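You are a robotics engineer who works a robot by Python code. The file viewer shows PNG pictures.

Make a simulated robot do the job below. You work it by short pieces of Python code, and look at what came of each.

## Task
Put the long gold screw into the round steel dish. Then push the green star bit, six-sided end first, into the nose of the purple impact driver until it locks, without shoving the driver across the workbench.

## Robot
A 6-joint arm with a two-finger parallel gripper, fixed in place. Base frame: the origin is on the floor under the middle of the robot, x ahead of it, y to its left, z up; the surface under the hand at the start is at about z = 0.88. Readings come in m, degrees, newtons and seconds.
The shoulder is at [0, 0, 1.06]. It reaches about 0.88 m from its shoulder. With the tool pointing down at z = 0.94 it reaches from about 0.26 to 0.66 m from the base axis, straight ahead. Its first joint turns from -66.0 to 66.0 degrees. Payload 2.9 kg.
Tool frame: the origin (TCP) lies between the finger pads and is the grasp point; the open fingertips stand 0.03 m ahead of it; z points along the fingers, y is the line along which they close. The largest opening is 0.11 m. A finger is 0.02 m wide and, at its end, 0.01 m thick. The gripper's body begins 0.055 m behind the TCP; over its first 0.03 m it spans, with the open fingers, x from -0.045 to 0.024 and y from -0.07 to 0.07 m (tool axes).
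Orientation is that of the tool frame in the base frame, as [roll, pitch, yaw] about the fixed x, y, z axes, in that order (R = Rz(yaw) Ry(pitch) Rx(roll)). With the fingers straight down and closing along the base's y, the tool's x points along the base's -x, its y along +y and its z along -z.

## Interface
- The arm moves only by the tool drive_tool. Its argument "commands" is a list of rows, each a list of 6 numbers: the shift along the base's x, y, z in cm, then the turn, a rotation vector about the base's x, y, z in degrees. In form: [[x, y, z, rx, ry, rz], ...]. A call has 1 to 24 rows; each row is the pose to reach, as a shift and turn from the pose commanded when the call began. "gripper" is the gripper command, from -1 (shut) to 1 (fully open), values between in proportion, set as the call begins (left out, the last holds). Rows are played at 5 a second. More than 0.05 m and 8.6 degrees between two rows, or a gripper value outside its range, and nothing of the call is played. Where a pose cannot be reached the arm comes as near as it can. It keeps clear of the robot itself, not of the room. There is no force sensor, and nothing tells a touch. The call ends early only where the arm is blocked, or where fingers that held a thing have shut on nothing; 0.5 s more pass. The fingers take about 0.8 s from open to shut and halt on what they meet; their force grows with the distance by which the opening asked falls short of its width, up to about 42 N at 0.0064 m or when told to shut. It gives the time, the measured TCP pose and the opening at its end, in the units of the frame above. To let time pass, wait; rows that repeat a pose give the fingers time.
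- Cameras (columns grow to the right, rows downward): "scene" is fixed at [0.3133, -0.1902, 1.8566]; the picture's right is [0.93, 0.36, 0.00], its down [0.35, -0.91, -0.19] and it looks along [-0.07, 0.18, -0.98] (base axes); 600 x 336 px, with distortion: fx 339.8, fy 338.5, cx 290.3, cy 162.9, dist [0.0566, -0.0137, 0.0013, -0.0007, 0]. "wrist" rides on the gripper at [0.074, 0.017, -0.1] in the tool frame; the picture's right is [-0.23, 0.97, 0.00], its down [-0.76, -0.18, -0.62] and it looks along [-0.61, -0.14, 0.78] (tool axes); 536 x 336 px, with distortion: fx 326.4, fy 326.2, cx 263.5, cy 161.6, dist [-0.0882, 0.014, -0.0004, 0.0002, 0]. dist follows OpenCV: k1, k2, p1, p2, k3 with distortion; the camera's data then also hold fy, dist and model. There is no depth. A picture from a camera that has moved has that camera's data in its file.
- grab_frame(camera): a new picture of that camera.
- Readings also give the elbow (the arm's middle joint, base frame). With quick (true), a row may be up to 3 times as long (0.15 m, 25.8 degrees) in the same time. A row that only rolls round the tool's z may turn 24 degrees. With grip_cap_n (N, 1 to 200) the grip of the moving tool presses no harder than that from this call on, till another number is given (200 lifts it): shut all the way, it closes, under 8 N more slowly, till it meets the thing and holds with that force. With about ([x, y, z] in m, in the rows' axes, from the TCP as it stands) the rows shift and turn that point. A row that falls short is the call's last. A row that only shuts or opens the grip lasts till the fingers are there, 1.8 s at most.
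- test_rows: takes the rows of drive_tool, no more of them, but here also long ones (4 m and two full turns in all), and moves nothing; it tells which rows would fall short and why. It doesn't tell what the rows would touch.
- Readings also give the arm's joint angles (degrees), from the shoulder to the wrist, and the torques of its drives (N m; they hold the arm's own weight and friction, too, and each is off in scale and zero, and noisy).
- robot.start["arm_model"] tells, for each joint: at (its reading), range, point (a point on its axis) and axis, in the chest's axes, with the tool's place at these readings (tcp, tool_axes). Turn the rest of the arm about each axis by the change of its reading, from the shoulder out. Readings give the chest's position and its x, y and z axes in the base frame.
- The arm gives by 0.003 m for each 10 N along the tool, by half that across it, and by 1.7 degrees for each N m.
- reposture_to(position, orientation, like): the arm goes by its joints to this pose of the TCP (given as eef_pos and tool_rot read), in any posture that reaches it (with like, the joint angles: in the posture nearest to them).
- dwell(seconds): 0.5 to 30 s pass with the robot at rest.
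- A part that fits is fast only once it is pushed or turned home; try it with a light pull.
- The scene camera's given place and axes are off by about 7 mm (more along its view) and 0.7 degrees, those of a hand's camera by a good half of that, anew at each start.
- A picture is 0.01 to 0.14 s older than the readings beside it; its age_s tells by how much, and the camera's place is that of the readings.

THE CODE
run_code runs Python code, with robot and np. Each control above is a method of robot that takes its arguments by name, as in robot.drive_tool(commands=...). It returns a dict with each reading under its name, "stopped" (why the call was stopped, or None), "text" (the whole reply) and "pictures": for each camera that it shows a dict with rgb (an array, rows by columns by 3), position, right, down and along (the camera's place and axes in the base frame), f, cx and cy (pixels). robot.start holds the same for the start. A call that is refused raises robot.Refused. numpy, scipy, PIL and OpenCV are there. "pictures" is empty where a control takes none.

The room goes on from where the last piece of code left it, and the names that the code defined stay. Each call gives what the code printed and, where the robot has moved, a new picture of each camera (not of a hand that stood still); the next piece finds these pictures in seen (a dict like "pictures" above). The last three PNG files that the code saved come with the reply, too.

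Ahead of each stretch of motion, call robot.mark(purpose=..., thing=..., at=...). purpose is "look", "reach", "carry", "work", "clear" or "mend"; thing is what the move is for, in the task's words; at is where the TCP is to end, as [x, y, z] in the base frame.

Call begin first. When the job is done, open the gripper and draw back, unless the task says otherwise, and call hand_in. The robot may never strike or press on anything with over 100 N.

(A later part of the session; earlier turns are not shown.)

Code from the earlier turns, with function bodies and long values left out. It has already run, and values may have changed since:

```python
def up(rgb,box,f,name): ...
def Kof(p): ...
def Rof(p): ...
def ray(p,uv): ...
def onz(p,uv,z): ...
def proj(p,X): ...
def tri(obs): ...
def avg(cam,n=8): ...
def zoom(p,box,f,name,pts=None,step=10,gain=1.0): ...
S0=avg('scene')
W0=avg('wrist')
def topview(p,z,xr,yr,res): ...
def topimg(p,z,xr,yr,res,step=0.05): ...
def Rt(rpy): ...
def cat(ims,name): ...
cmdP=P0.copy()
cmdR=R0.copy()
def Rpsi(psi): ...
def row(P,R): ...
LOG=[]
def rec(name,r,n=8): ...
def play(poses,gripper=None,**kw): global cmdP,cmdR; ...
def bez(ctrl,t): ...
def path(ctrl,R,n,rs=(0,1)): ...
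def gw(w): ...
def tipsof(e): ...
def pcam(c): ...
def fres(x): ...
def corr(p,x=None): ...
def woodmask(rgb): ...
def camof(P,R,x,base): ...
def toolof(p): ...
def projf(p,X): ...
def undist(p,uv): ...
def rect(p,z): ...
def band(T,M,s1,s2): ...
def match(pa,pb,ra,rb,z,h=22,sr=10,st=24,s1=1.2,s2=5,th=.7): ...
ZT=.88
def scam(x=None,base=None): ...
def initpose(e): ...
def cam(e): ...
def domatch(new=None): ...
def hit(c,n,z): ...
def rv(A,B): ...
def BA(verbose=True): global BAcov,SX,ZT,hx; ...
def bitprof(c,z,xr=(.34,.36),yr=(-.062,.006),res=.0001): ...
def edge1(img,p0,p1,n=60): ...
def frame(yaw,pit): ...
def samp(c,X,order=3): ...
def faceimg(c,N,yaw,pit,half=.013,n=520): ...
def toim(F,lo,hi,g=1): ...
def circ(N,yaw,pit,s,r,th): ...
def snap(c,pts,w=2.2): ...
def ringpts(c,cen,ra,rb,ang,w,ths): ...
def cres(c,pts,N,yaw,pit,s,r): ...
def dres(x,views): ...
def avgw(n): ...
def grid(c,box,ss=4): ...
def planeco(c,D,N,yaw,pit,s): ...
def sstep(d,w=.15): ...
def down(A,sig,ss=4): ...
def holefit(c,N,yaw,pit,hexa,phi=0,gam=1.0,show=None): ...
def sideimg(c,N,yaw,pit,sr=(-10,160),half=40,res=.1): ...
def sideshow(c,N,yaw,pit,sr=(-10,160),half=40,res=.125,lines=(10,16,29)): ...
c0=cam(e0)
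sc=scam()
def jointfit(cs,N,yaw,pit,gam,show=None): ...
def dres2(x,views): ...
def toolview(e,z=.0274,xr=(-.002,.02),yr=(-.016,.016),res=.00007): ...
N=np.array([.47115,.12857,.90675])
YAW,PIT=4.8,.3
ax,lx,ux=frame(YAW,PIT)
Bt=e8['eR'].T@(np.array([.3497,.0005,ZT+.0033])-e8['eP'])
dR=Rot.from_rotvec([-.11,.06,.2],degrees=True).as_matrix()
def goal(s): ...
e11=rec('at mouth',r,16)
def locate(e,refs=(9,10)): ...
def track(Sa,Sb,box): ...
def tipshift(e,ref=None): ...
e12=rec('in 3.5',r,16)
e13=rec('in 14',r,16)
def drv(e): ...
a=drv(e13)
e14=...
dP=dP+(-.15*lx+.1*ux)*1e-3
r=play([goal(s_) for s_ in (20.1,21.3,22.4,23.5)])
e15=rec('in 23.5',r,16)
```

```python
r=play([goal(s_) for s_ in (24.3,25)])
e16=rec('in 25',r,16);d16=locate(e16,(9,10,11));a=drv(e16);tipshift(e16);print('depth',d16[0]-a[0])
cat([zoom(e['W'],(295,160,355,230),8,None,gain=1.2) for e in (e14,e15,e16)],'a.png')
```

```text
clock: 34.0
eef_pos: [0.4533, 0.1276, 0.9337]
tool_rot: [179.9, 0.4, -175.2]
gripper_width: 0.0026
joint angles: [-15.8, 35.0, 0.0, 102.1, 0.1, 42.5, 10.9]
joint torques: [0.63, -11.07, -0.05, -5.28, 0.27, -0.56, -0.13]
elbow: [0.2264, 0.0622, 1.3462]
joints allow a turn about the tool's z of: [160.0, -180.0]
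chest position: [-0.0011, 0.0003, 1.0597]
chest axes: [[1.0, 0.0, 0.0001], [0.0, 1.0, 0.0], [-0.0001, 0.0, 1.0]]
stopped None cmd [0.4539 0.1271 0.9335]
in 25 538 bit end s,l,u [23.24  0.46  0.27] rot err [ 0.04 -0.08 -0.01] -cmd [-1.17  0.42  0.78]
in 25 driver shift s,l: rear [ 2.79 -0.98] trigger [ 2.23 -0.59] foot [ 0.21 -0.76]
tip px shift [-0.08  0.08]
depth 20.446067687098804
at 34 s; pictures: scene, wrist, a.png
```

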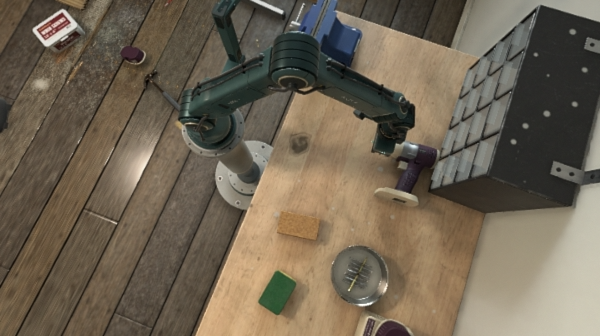

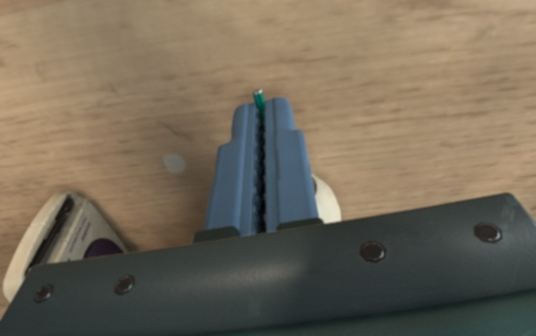

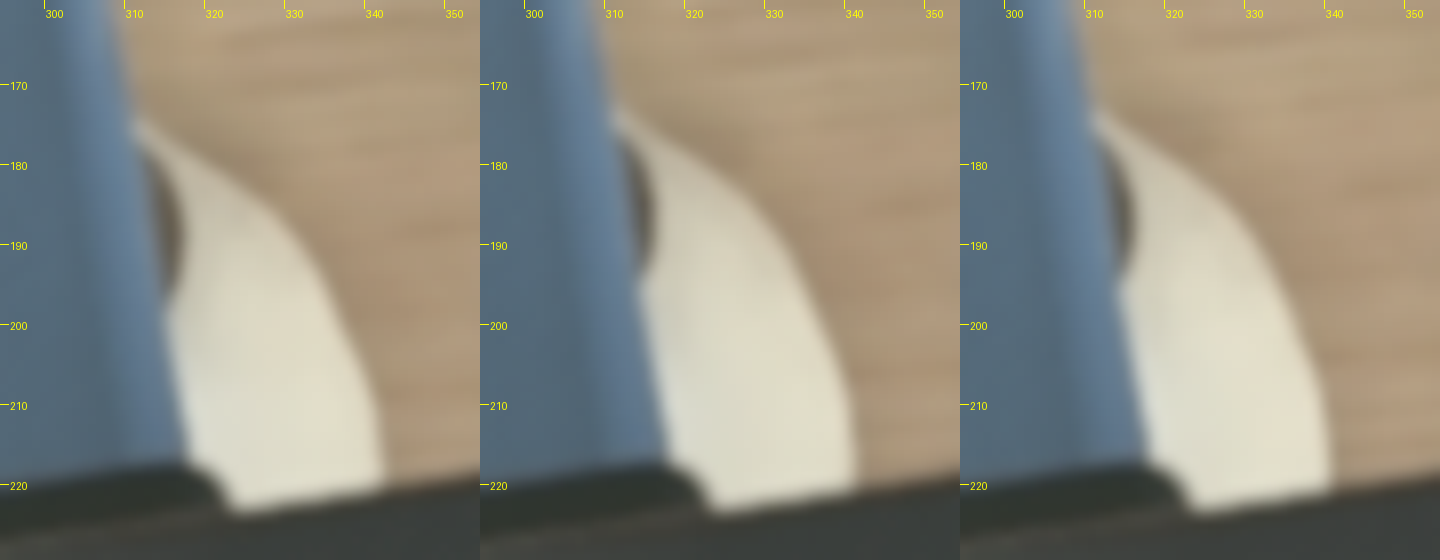

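```python
robot.mark(purpose='work',thing='green star bit',at=[float(v) for v in goal(19.5)[0]])
r=play([goal(s_) for s_ in (24,22.8,21.6,20.4,19.5)])
e17=rec('pull 19.5',r,16);d17=locate(e17,(9,10,11));a=drv(e17);tipshift(e17);print('depth',d17[0]-a[0])
cat([zoom(e['W'],(295,160,355,230),8,None,gain=1.2) for e in (e14,e16,e17)],'a.png')
```

```text
clock: 35.3
eef_pos: [0.4489, 0.1253, 0.934]
tool_rot: [179.9, 0.6, -175.2]
gripper_width: 0.0026
joint angles: [-15.8, 34.4, 0.0, 103.1, 0.1, 41.9, 10.9]
joint torques: [0.36, -11.68, -0.4, -3.13, 0.31, 0.43, -0.05]
elbow: [0.2216, 0.0628, 1.3453]
joints allow a turn about the tool's z of: [160.0, -180.0]
chest position: [-0.001, 0.0003, 1.0597]
chest axes: [[1.0, 0.0, 0.0], [0.0, 1.0, 0.0], [0.0, 0.0, 1.0]]
stopped None cmd [0.4484 0.1266 0.9334]
pull 19.5 566 bit end s,l,u [19.48 -0.15  0.29] rot err [ 0.06 -0.22  0.  ] -cmd [ 0.56 -0.06  0.71]
pull 19.5 driver shift s,l: rear [ 2.79 -1.14] trigger [ 2.34 -1.04] foot [ 0.83 -1.15]
tip px shift [-0.04  0.05]
depth 16.694520200969237
at 35 s; pictures: scene, wrist, a.png
```

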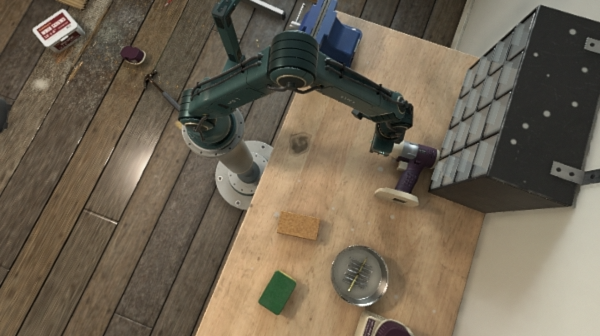

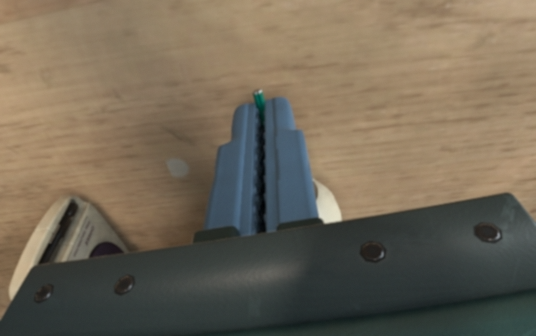

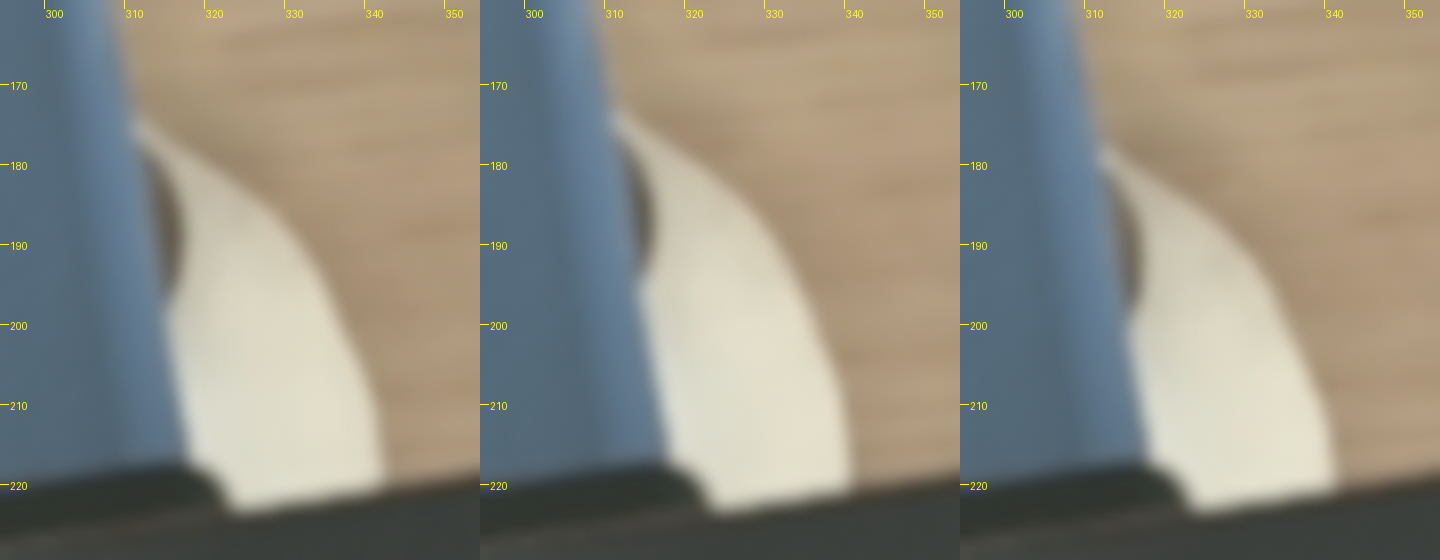

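```python
zoom(W0,(165,165,325,255),8,'a.png',gain=1.3)
zoom(e17['S'],(415,110,485,200),12,'b.png',gain=1.3)
```

```text
at 35 s; pictures: a.png, b.png
```

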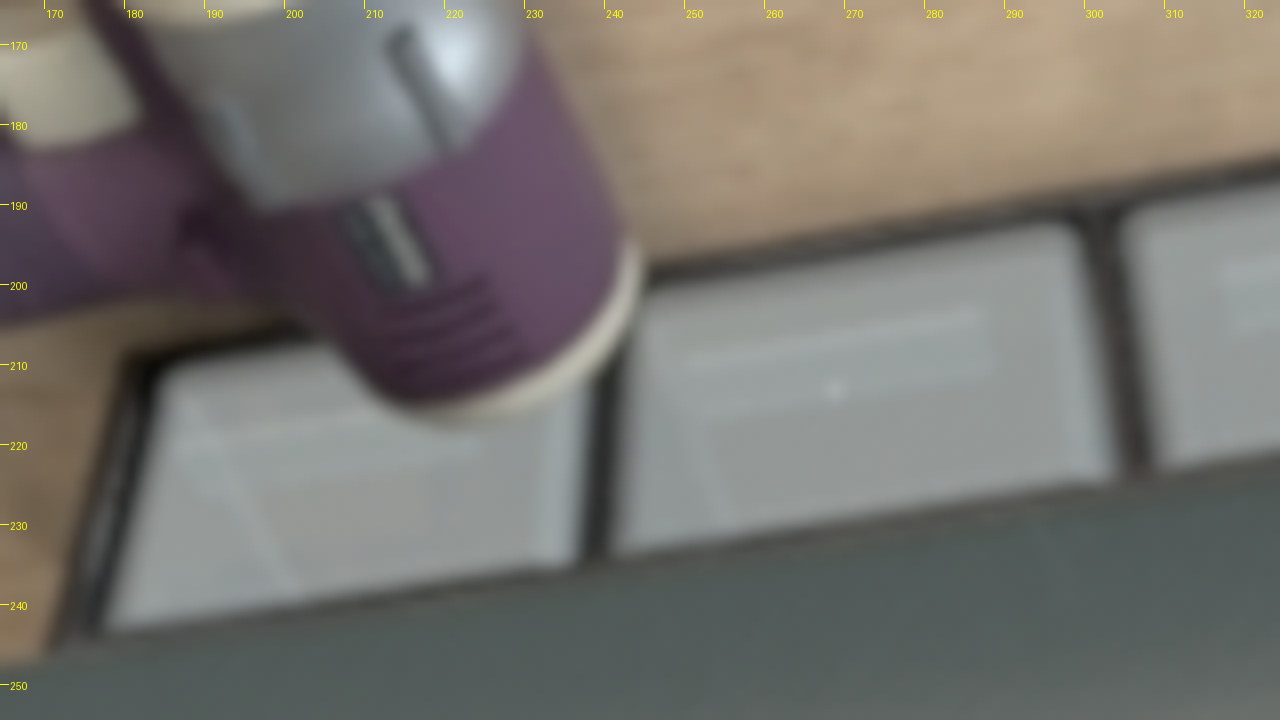

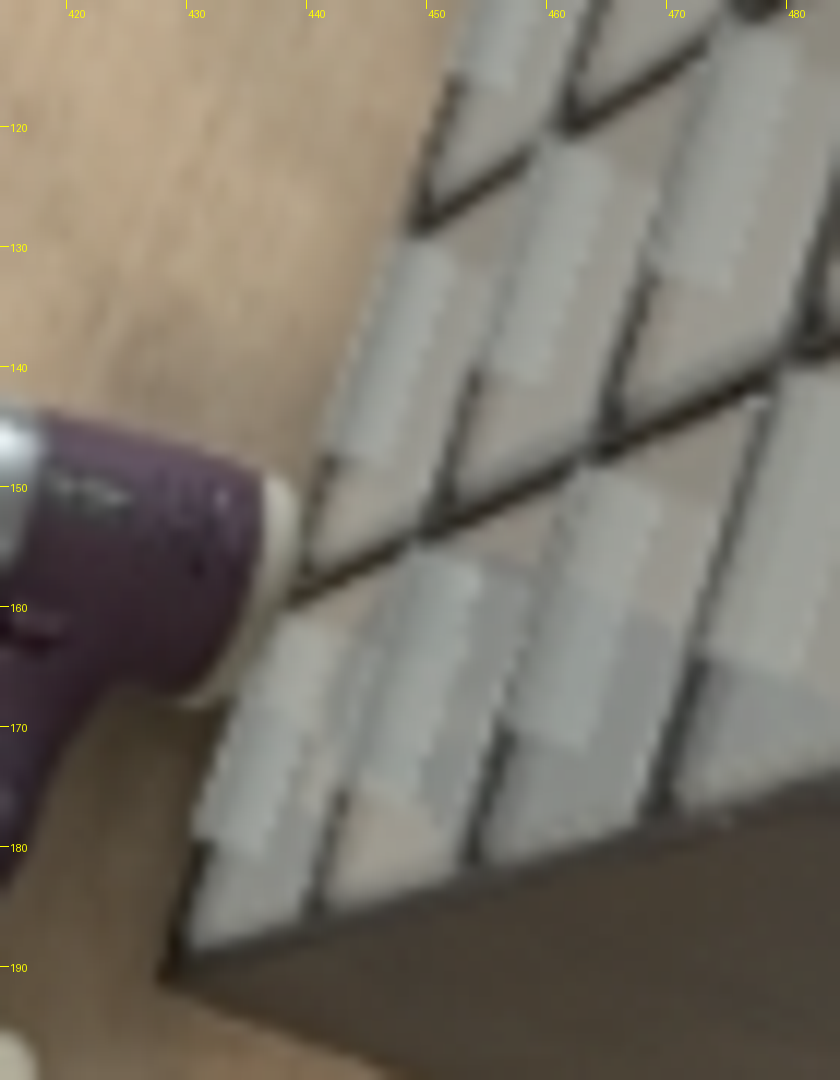

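```python
print('handle2 front +y',tri([(sc,(447.2,129.3)),(c0,(286.7,204))]),'front -y',tri([(sc,(441.3,147)),(c0,(250.3,210))]))
print('handle2 back +y',tri([(sc,(452.6,131.3)),(c0,(288.3,211))]),'back -y',tri([(sc,(446.5,148.8)),(c0,(253,217))]))
print('handle1 front -y',tri([(sc,(430.3,179)),(c0,(185.5,221))]),'back -y',tri([(sc,(436,180.7)),(c0,(189.5,226.7))]),'back +y',tri([(sc,(442.8,162.3)),(c0,(224.5,221.3))]))
print('base',onz(sc,(427.6,191.3),ZT),onz(c0,(270,193.5),ZT))
print('cap',[onz(sc,uv,.908) for uv in [(439.2,153),(438.3,158),(436.3,162.5),(434,167)]])
q=dict(sc);q['flt']=e17['S']['rgb'].astype(np.float32);sideshow(q,N,4.3,0,sr=(60,180),half=50).save('a.png')
for e in LOG[11:]: print(e['name'],e['tq'])
```

```text
handle2 front +y (array([0.6195, 0.2281, 0.9237]), [0.0002, 0.0002]) front -y (array([0.62  , 0.1744, 0.9225]), [0.0008, 0.0008])
handle2 back +y (array([0.6348, 0.2278, 0.9234]), [0.0, 0.0]) back -y (array([0.6345, 0.1745, 0.923 ]), [0.001, 0.001])
handle1 front -y (array([0.6171, 0.0762, 0.9263]), [0.0009, 0.0009]) back -y (array([0.6322, 0.077 , 0.9255]), [0.0001, 0.0001]) back +y (array([0.6342, 0.1323, 0.9246]), [0.0007, 0.0007])
base [0.6346 0.0524 0.8796] [0.6358 0.2013 0.8796]
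cap [array([0.6236, 0.1606, 0.908 ]), array([0.6254, 0.1459, 0.908 ]), array([0.6241, 0.1315, 0.908 ]), array([0.6219, 0.117 , 0.908 ])]
[-0.0714  0.949   0.3071]
at mouth [0.54, -11.45, -0.11, -3.92, -0.01, 0.1, -0.11]
in 3.5 [-0.66, -11.42, -0.56, -4.18, 0.0, 0.16, -0.09]
in 14 [-0.78, -11.74, -0.48, -4.28, 0.03, 0.12, -0.05]
in 19 [0.04, -11.78, -0.21, -4.3, 0.23, 0.02, -0.06]
in 23.5 [0.75, -10.85, -0.38, -5.1, 0.15, -0.65, -0.07]
in 25 [0.63, -11.07, -0.05, -5.28, 0.27, -0.56, -0.13]
pull 19.5 [0.36, -11.68, -0.4, -3.13, 0.31, 0.43, -0.05]
at 35 s; pictures: a.png
```

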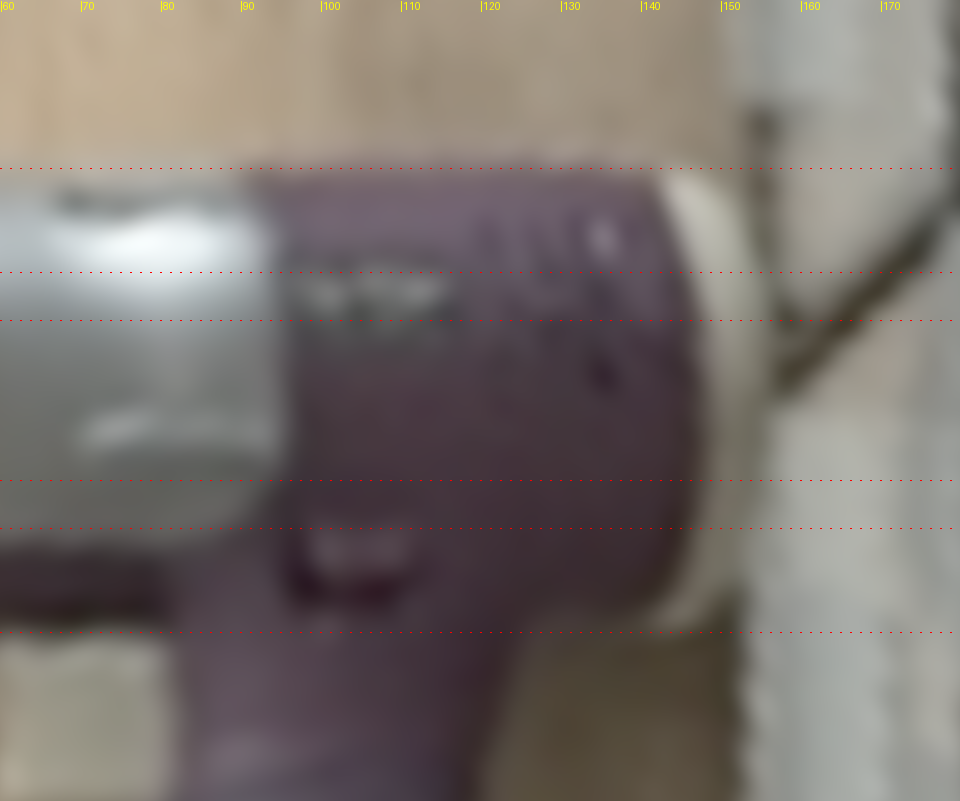

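```python
def goal2(s,l=0,u=0,dy=0,dp=0):
    a,l_,u_=frame(YAW+dy,PIT+dp);R=np.array([-a,l_,-u_]).T
    return N+(s*ax+l*lx+u*ux)*1e-3-R@Bt-dP,dR.T@R
robot.mark(purpose='work',thing='green star bit',at=[float(v) for v in goal2(29,.2,.35,-.8)[0]])
r=play([goal2(s_,.2*k,.35*k,-.8*k) for s_,k in ((20.7,.4),(22.2,.8),(23.7,1),(25.1,1),(26.4,1),(27.6,1),(28.5,1))])
e18=rec('in 28.5',r,16);d18=locate(e18,(9,10,11));a=drv(e18);tipshift(e18);print('depth',d18[0]-a[0])
cat([zoom(e['W'],(295,160,355,230),8,None,gain=1.2) for e in (e16,e17,e18)],'a.png')
```

```text
clock: 36.9
eef_pos: [0.4555, 0.1281, 0.9336]
tool_rot: [-179.9, 0.2, -176.1]
gripper_width: 0.0026
joint angles: [-15.7, 35.4, 0.0, 101.2, 0.0, 43.3, 11.8]
joint torques: [-0.15, -12.46, -0.49, -6.39, 0.08, -1.14, -0.21]
elbow: [0.2301, 0.0659, 1.3443]
joints allow a turn about the tool's z of: [160.0, -180.0]
chest position: [-0.0011, 0.0003, 1.0597]
chest axes: [[1.0, 0.0, 0.0001], [0.0, 1.0, 0.0], [-0.0001, 0.0, 1.0]]
stopped None cmd [0.4573 0.1281 0.9338]
in 28.5 534 bit end s,l,u [25.97 -0.25  0.3 ] rot err [-0.    0.19 -0.92] -cmd [-1.73 -0.45  0.66]
in 28.5 driver shift s,l: rear [ 4.51 -1.85] trigger [ 3.8  -1.57] foot [ 1.89 -1.75]
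tip px shift [0.06 0.08]
depth 21.464471090413276
at 37 s; pictures: scene, wrist, a.png
```

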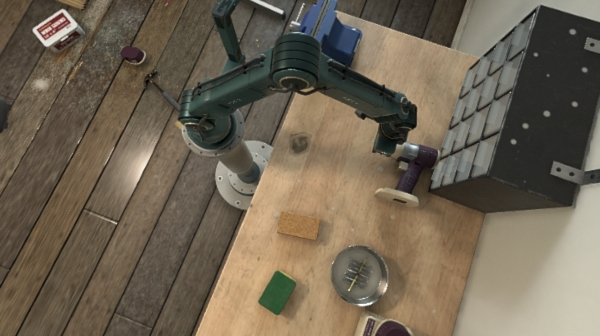

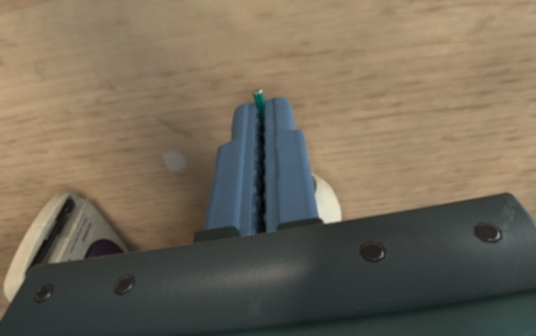

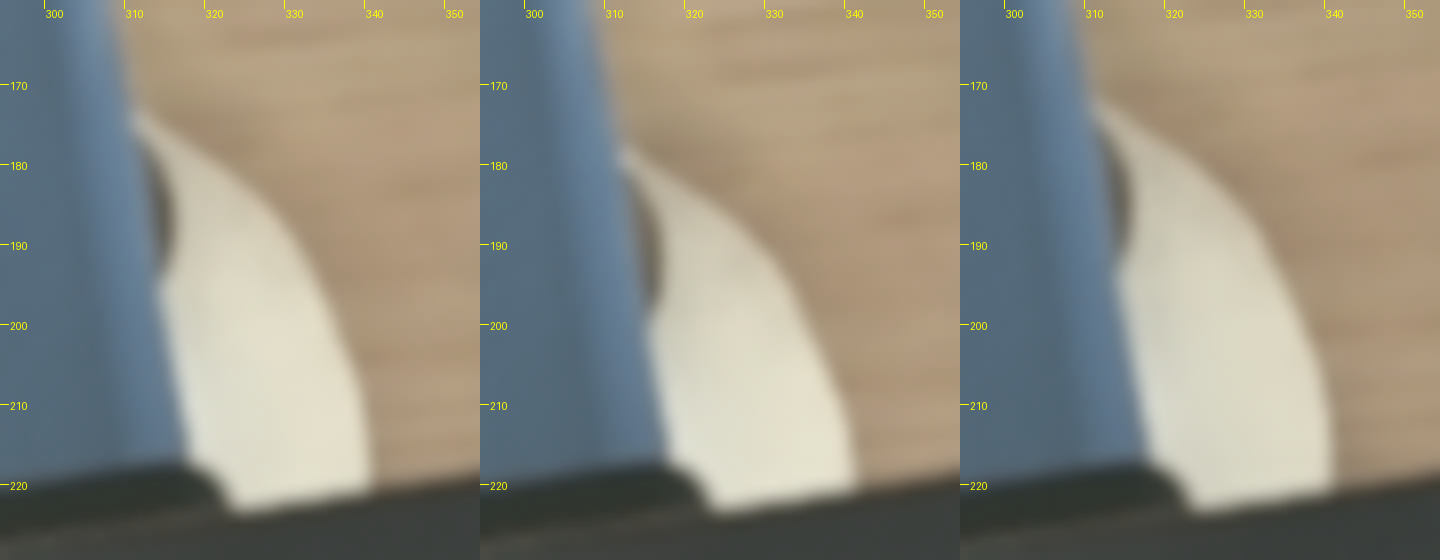

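```python
robot.mark(purpose='work',thing='green star bit',at=[float(v) for v in goal2(31.5,.2,.35,-.8)[0]])
r=play([goal2(s_,.2,.3,-.8) for s_ in (29.5,30.5,31.5)])
e19=rec('in 31.5',r,16);d19=locate(e19,(9,10,11));a=drv(e19);tipshift(e19);print('depth',d19[0]-a[0])
cat([zoom(e['W'],(295,160,355,230),8,None,gain=1.2) for e in (e16,e18,e19)],'a.png')
```

```text
clock: 37.7
eef_pos: [0.4558, 0.1281, 0.9336]
tool_rot: [179.9, -0.3, -176.2]
gripper_width: 0.0026
joint angles: [-15.6, 35.6, 0.0, 100.8, -0.2, 43.9, 11.9]
joint torques: [1.99, -12.69, 0.07, -8.64, 0.57, -2.6, -0.18]
elbow: [0.2283, 0.063, 1.3406]
joints allow a turn about the tool's z of: [160.0, -180.0]
chest position: [-0.0013, 0.0003, 1.0597]
chest axes: [[1.0, 0.0, 0.0003], [0.0, 1.0, 0.0], [-0.0003, 0.0, 1.0]]
stopped None cmd [0.4603 0.1284 0.9338]
in 31.5 533 bit end s,l,u [26.05 -0.29 -0.02] rot err [ 0.03  0.57 -0.99] -cmd [-4.46 -0.7   0.65]
in 31.5 driver shift s,l: rear [ 4.54 -1.87] trigger [ 3.89 -1.52] foot [ 1.93 -1.78]
tip px shift [-0.05 -0.09]
depth 21.506680701008687
at 38 s; pictures: scene, wrist, a.png
```

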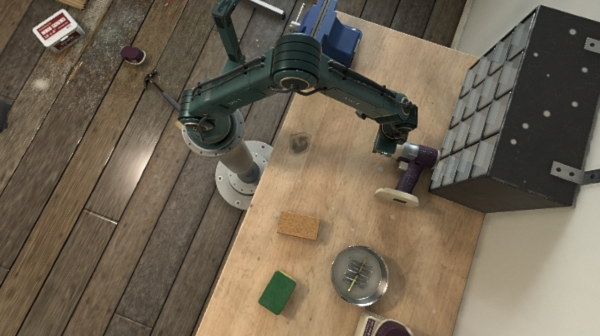

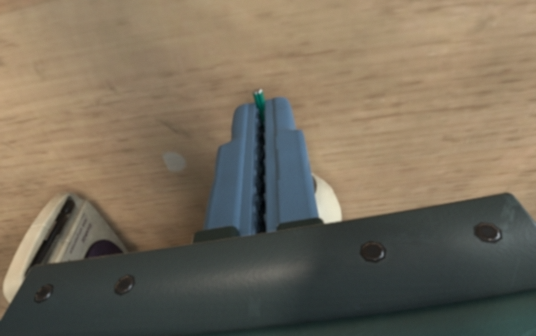

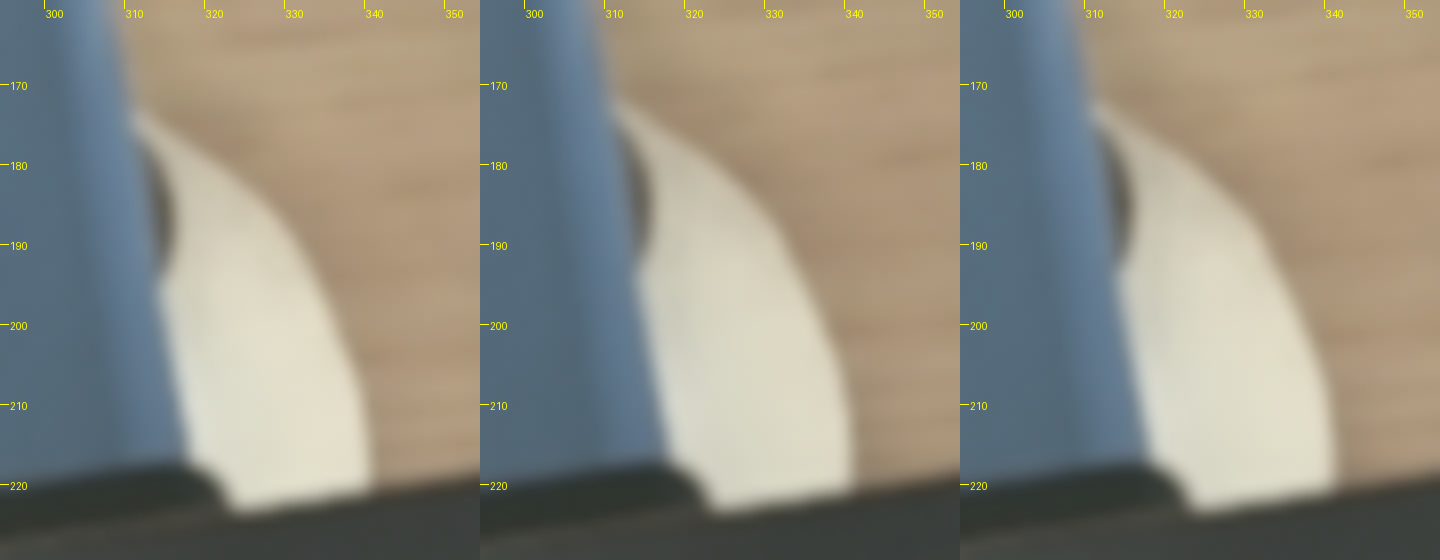

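```python
robot.mark(purpose='work',thing='green star bit',at=[float(v) for v in goal2(21.5,0,.35,-.8)[0]])
r=play([goal2(s_,l_,.35,-.8) for s_,l_ in ((30,.1),(28,0),(26.2,0),(24.8,0),(23.6,0),(22.4,0),(21.5,0))])
e20=rec('pull 21.5',r,16);d20=locate(e20,(9,10,11));a=drv(e20);tipshift(e20);print('depth',d20[0]-a[0])
cat([zoom(e['W'],(295,160,355,230),8,None,gain=1.2) for e in (e17,e19,e20)],'a.png')
```

```text
clock: 39.3
eef_pos: [0.451, 0.1264, 0.9359]
tool_rot: [179.9, 0.7, -176.1]
gripper_width: 0.0026
joint angles: [-15.7, 34.6, 0.0, 102.7, 0.1, 42.0, 11.7]
joint torques: [-1.03, -12.43, 0.06, -2.8, -0.14, 0.53, 0.01]
elbow: [0.226, 0.0605, 1.3462]
joints allow a turn about the tool's z of: [160.0, -180.0]
chest position: [-0.0009, 0.0003, 1.0597]
chest axes: [[1.0, 0.0, -0.0001], [0.0, 1.0, 0.0], [0.0001, 0.0, 1.0]]
stopped None cmd [0.4503 0.1273 0.9338]
pull 21.5 552 bit end s,l,u [21.8  -0.39  0.68] rot err [ 0.13 -0.36 -0.78] -cmd [ 0.82 -0.31  0.65]
pull 21.5 driver shift s,l: rear [ 0.34 -1.11] trigger [-0.07 -0.81] foot [-1.32 -1.15]
tip px shift [-0.24  0.18]
depth 21.455359211821428
at 39 s; pictures: scene, wrist, a.png
```

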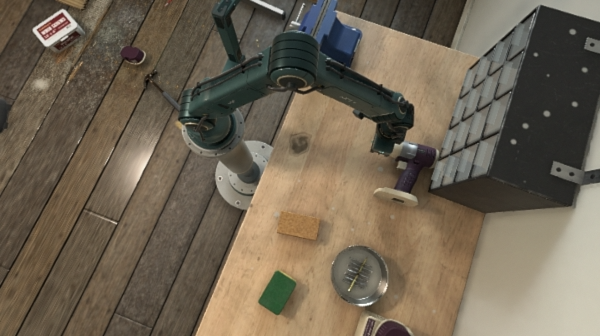

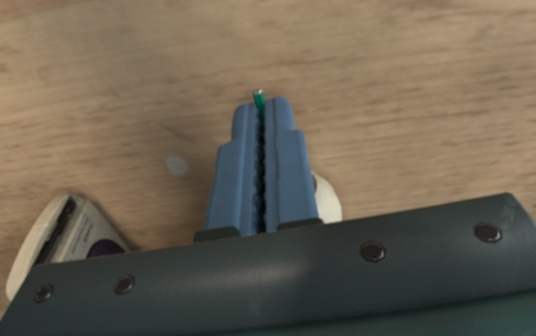

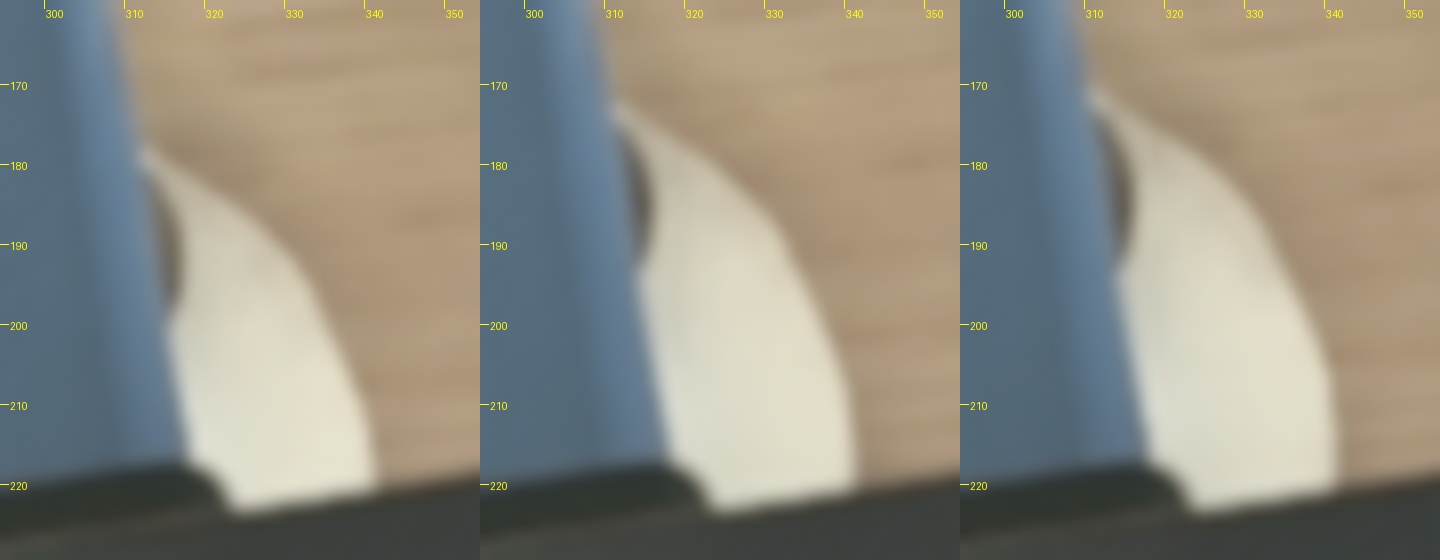

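```python
robot.mark(purpose='clear',thing='green star bit',at=[.425,.125,1.05])
ps=[(cmdP.copy(),cmdR.copy())]+path([cmdP+[0,0,.06],[.425,.125,1.05]],Rpsi(4),8)
r=play(ps,gripper=1)
e21=rec('clear',r,16);locate(e21,(9,10,11));drv(e21)
c21=cam(e21)
sideshow(c21,N,4.2,0,sr=(-50,110)).save('a.png')
cat([zoom(S,(230,120,460,336),3,None,step=50) for S in (S0,e21['S'])],'b.png')
```

```text
clock: 42.5
eef_pos: [0.425, 0.1252, 1.0502]
tool_rot: [-179.8, 0.0, -175.7]
gripper_width: 0.1097
joint angles: [-16.5, 21.5, 0.0, 100.3, 0.4, 58.2, 11.9]
joint torques: [0.28, -9.93, -0.36, -4.67, -0.12, 0.09, -0.07]
elbow: [0.155, 0.0454, 1.3909]
joints allow a turn about the tool's z of: [160.0, -180.0]
chest position: [-0.001, 0.0003, 1.0597]
chest axes: [[1.0, 0.0, 0.0], [0.0, 1.0, 0.0], [0.0, 0.0, 1.0]]
stopped None cmd [0.425 0.125 1.05 ]
clear 773 bit end s,l,u [ -3.56  -0.45 115.7 ] rot err [-0.18  0.3  -0.56] -cmd [ 0.62 -0.22 -0.19]
clear driver shift s,l: rear [-0.14 -0.92] trigger [-0.06 -0.89] foot [-1.86 -0.7 ]
[-0.0731  0.9949 -0.0693]
at 42 s; pictures: scene, wrist, a.png, b.png
```

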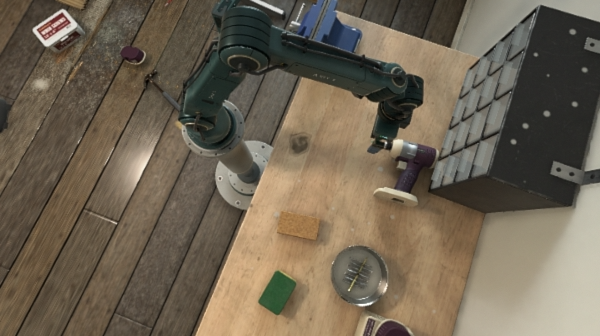

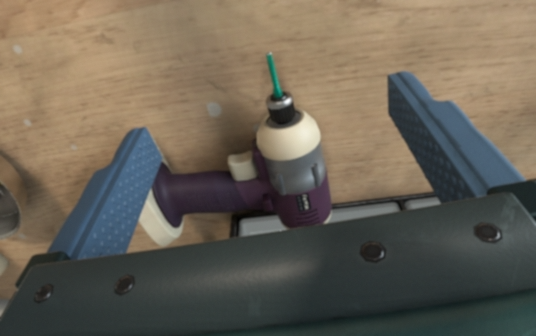

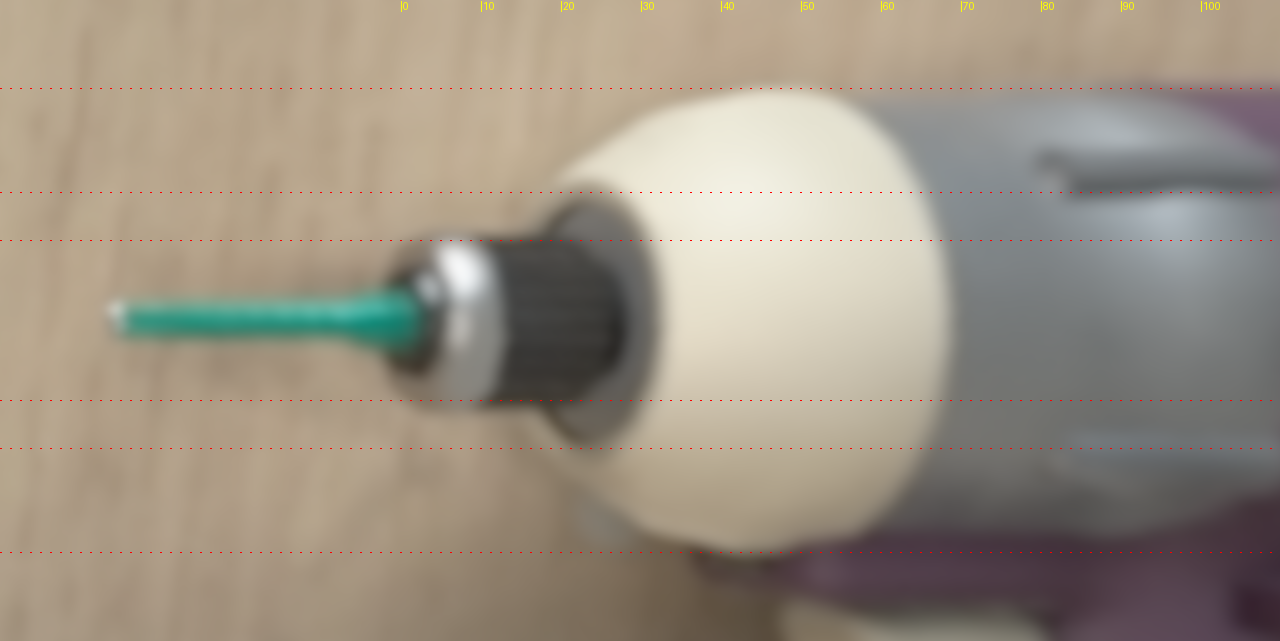

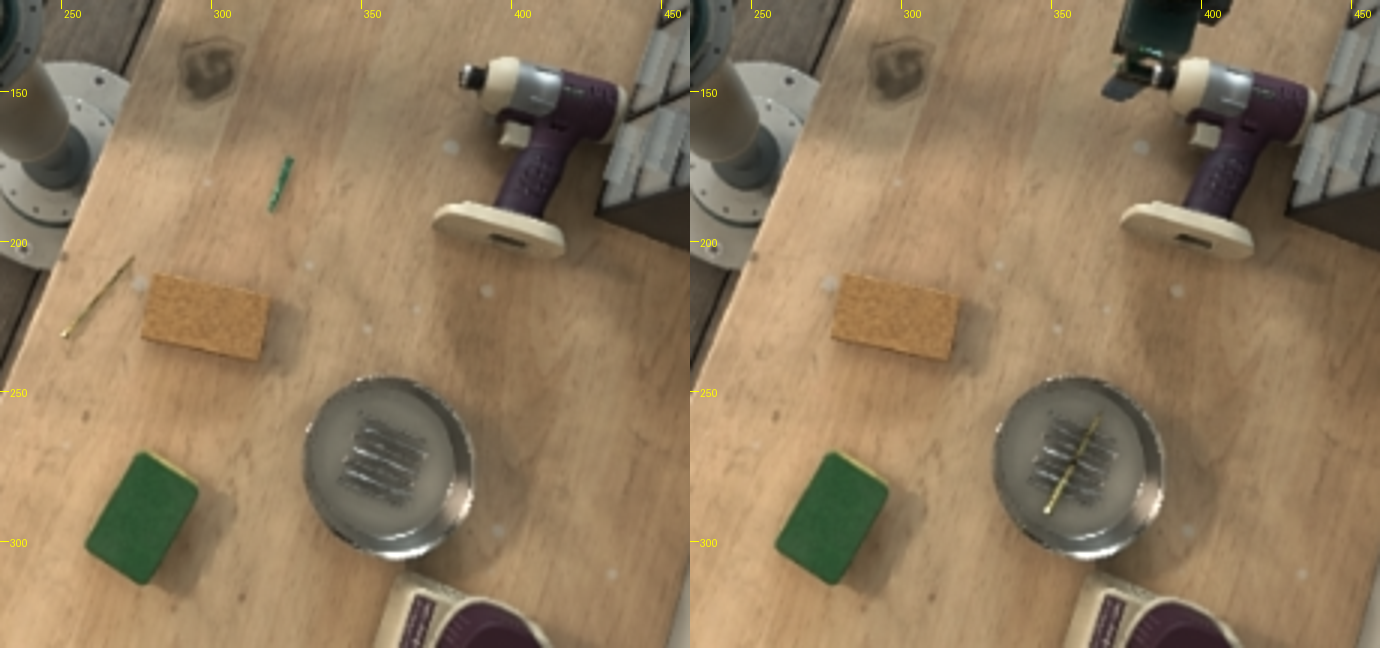

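Request:
hand_in()

```text
Handed in.
```

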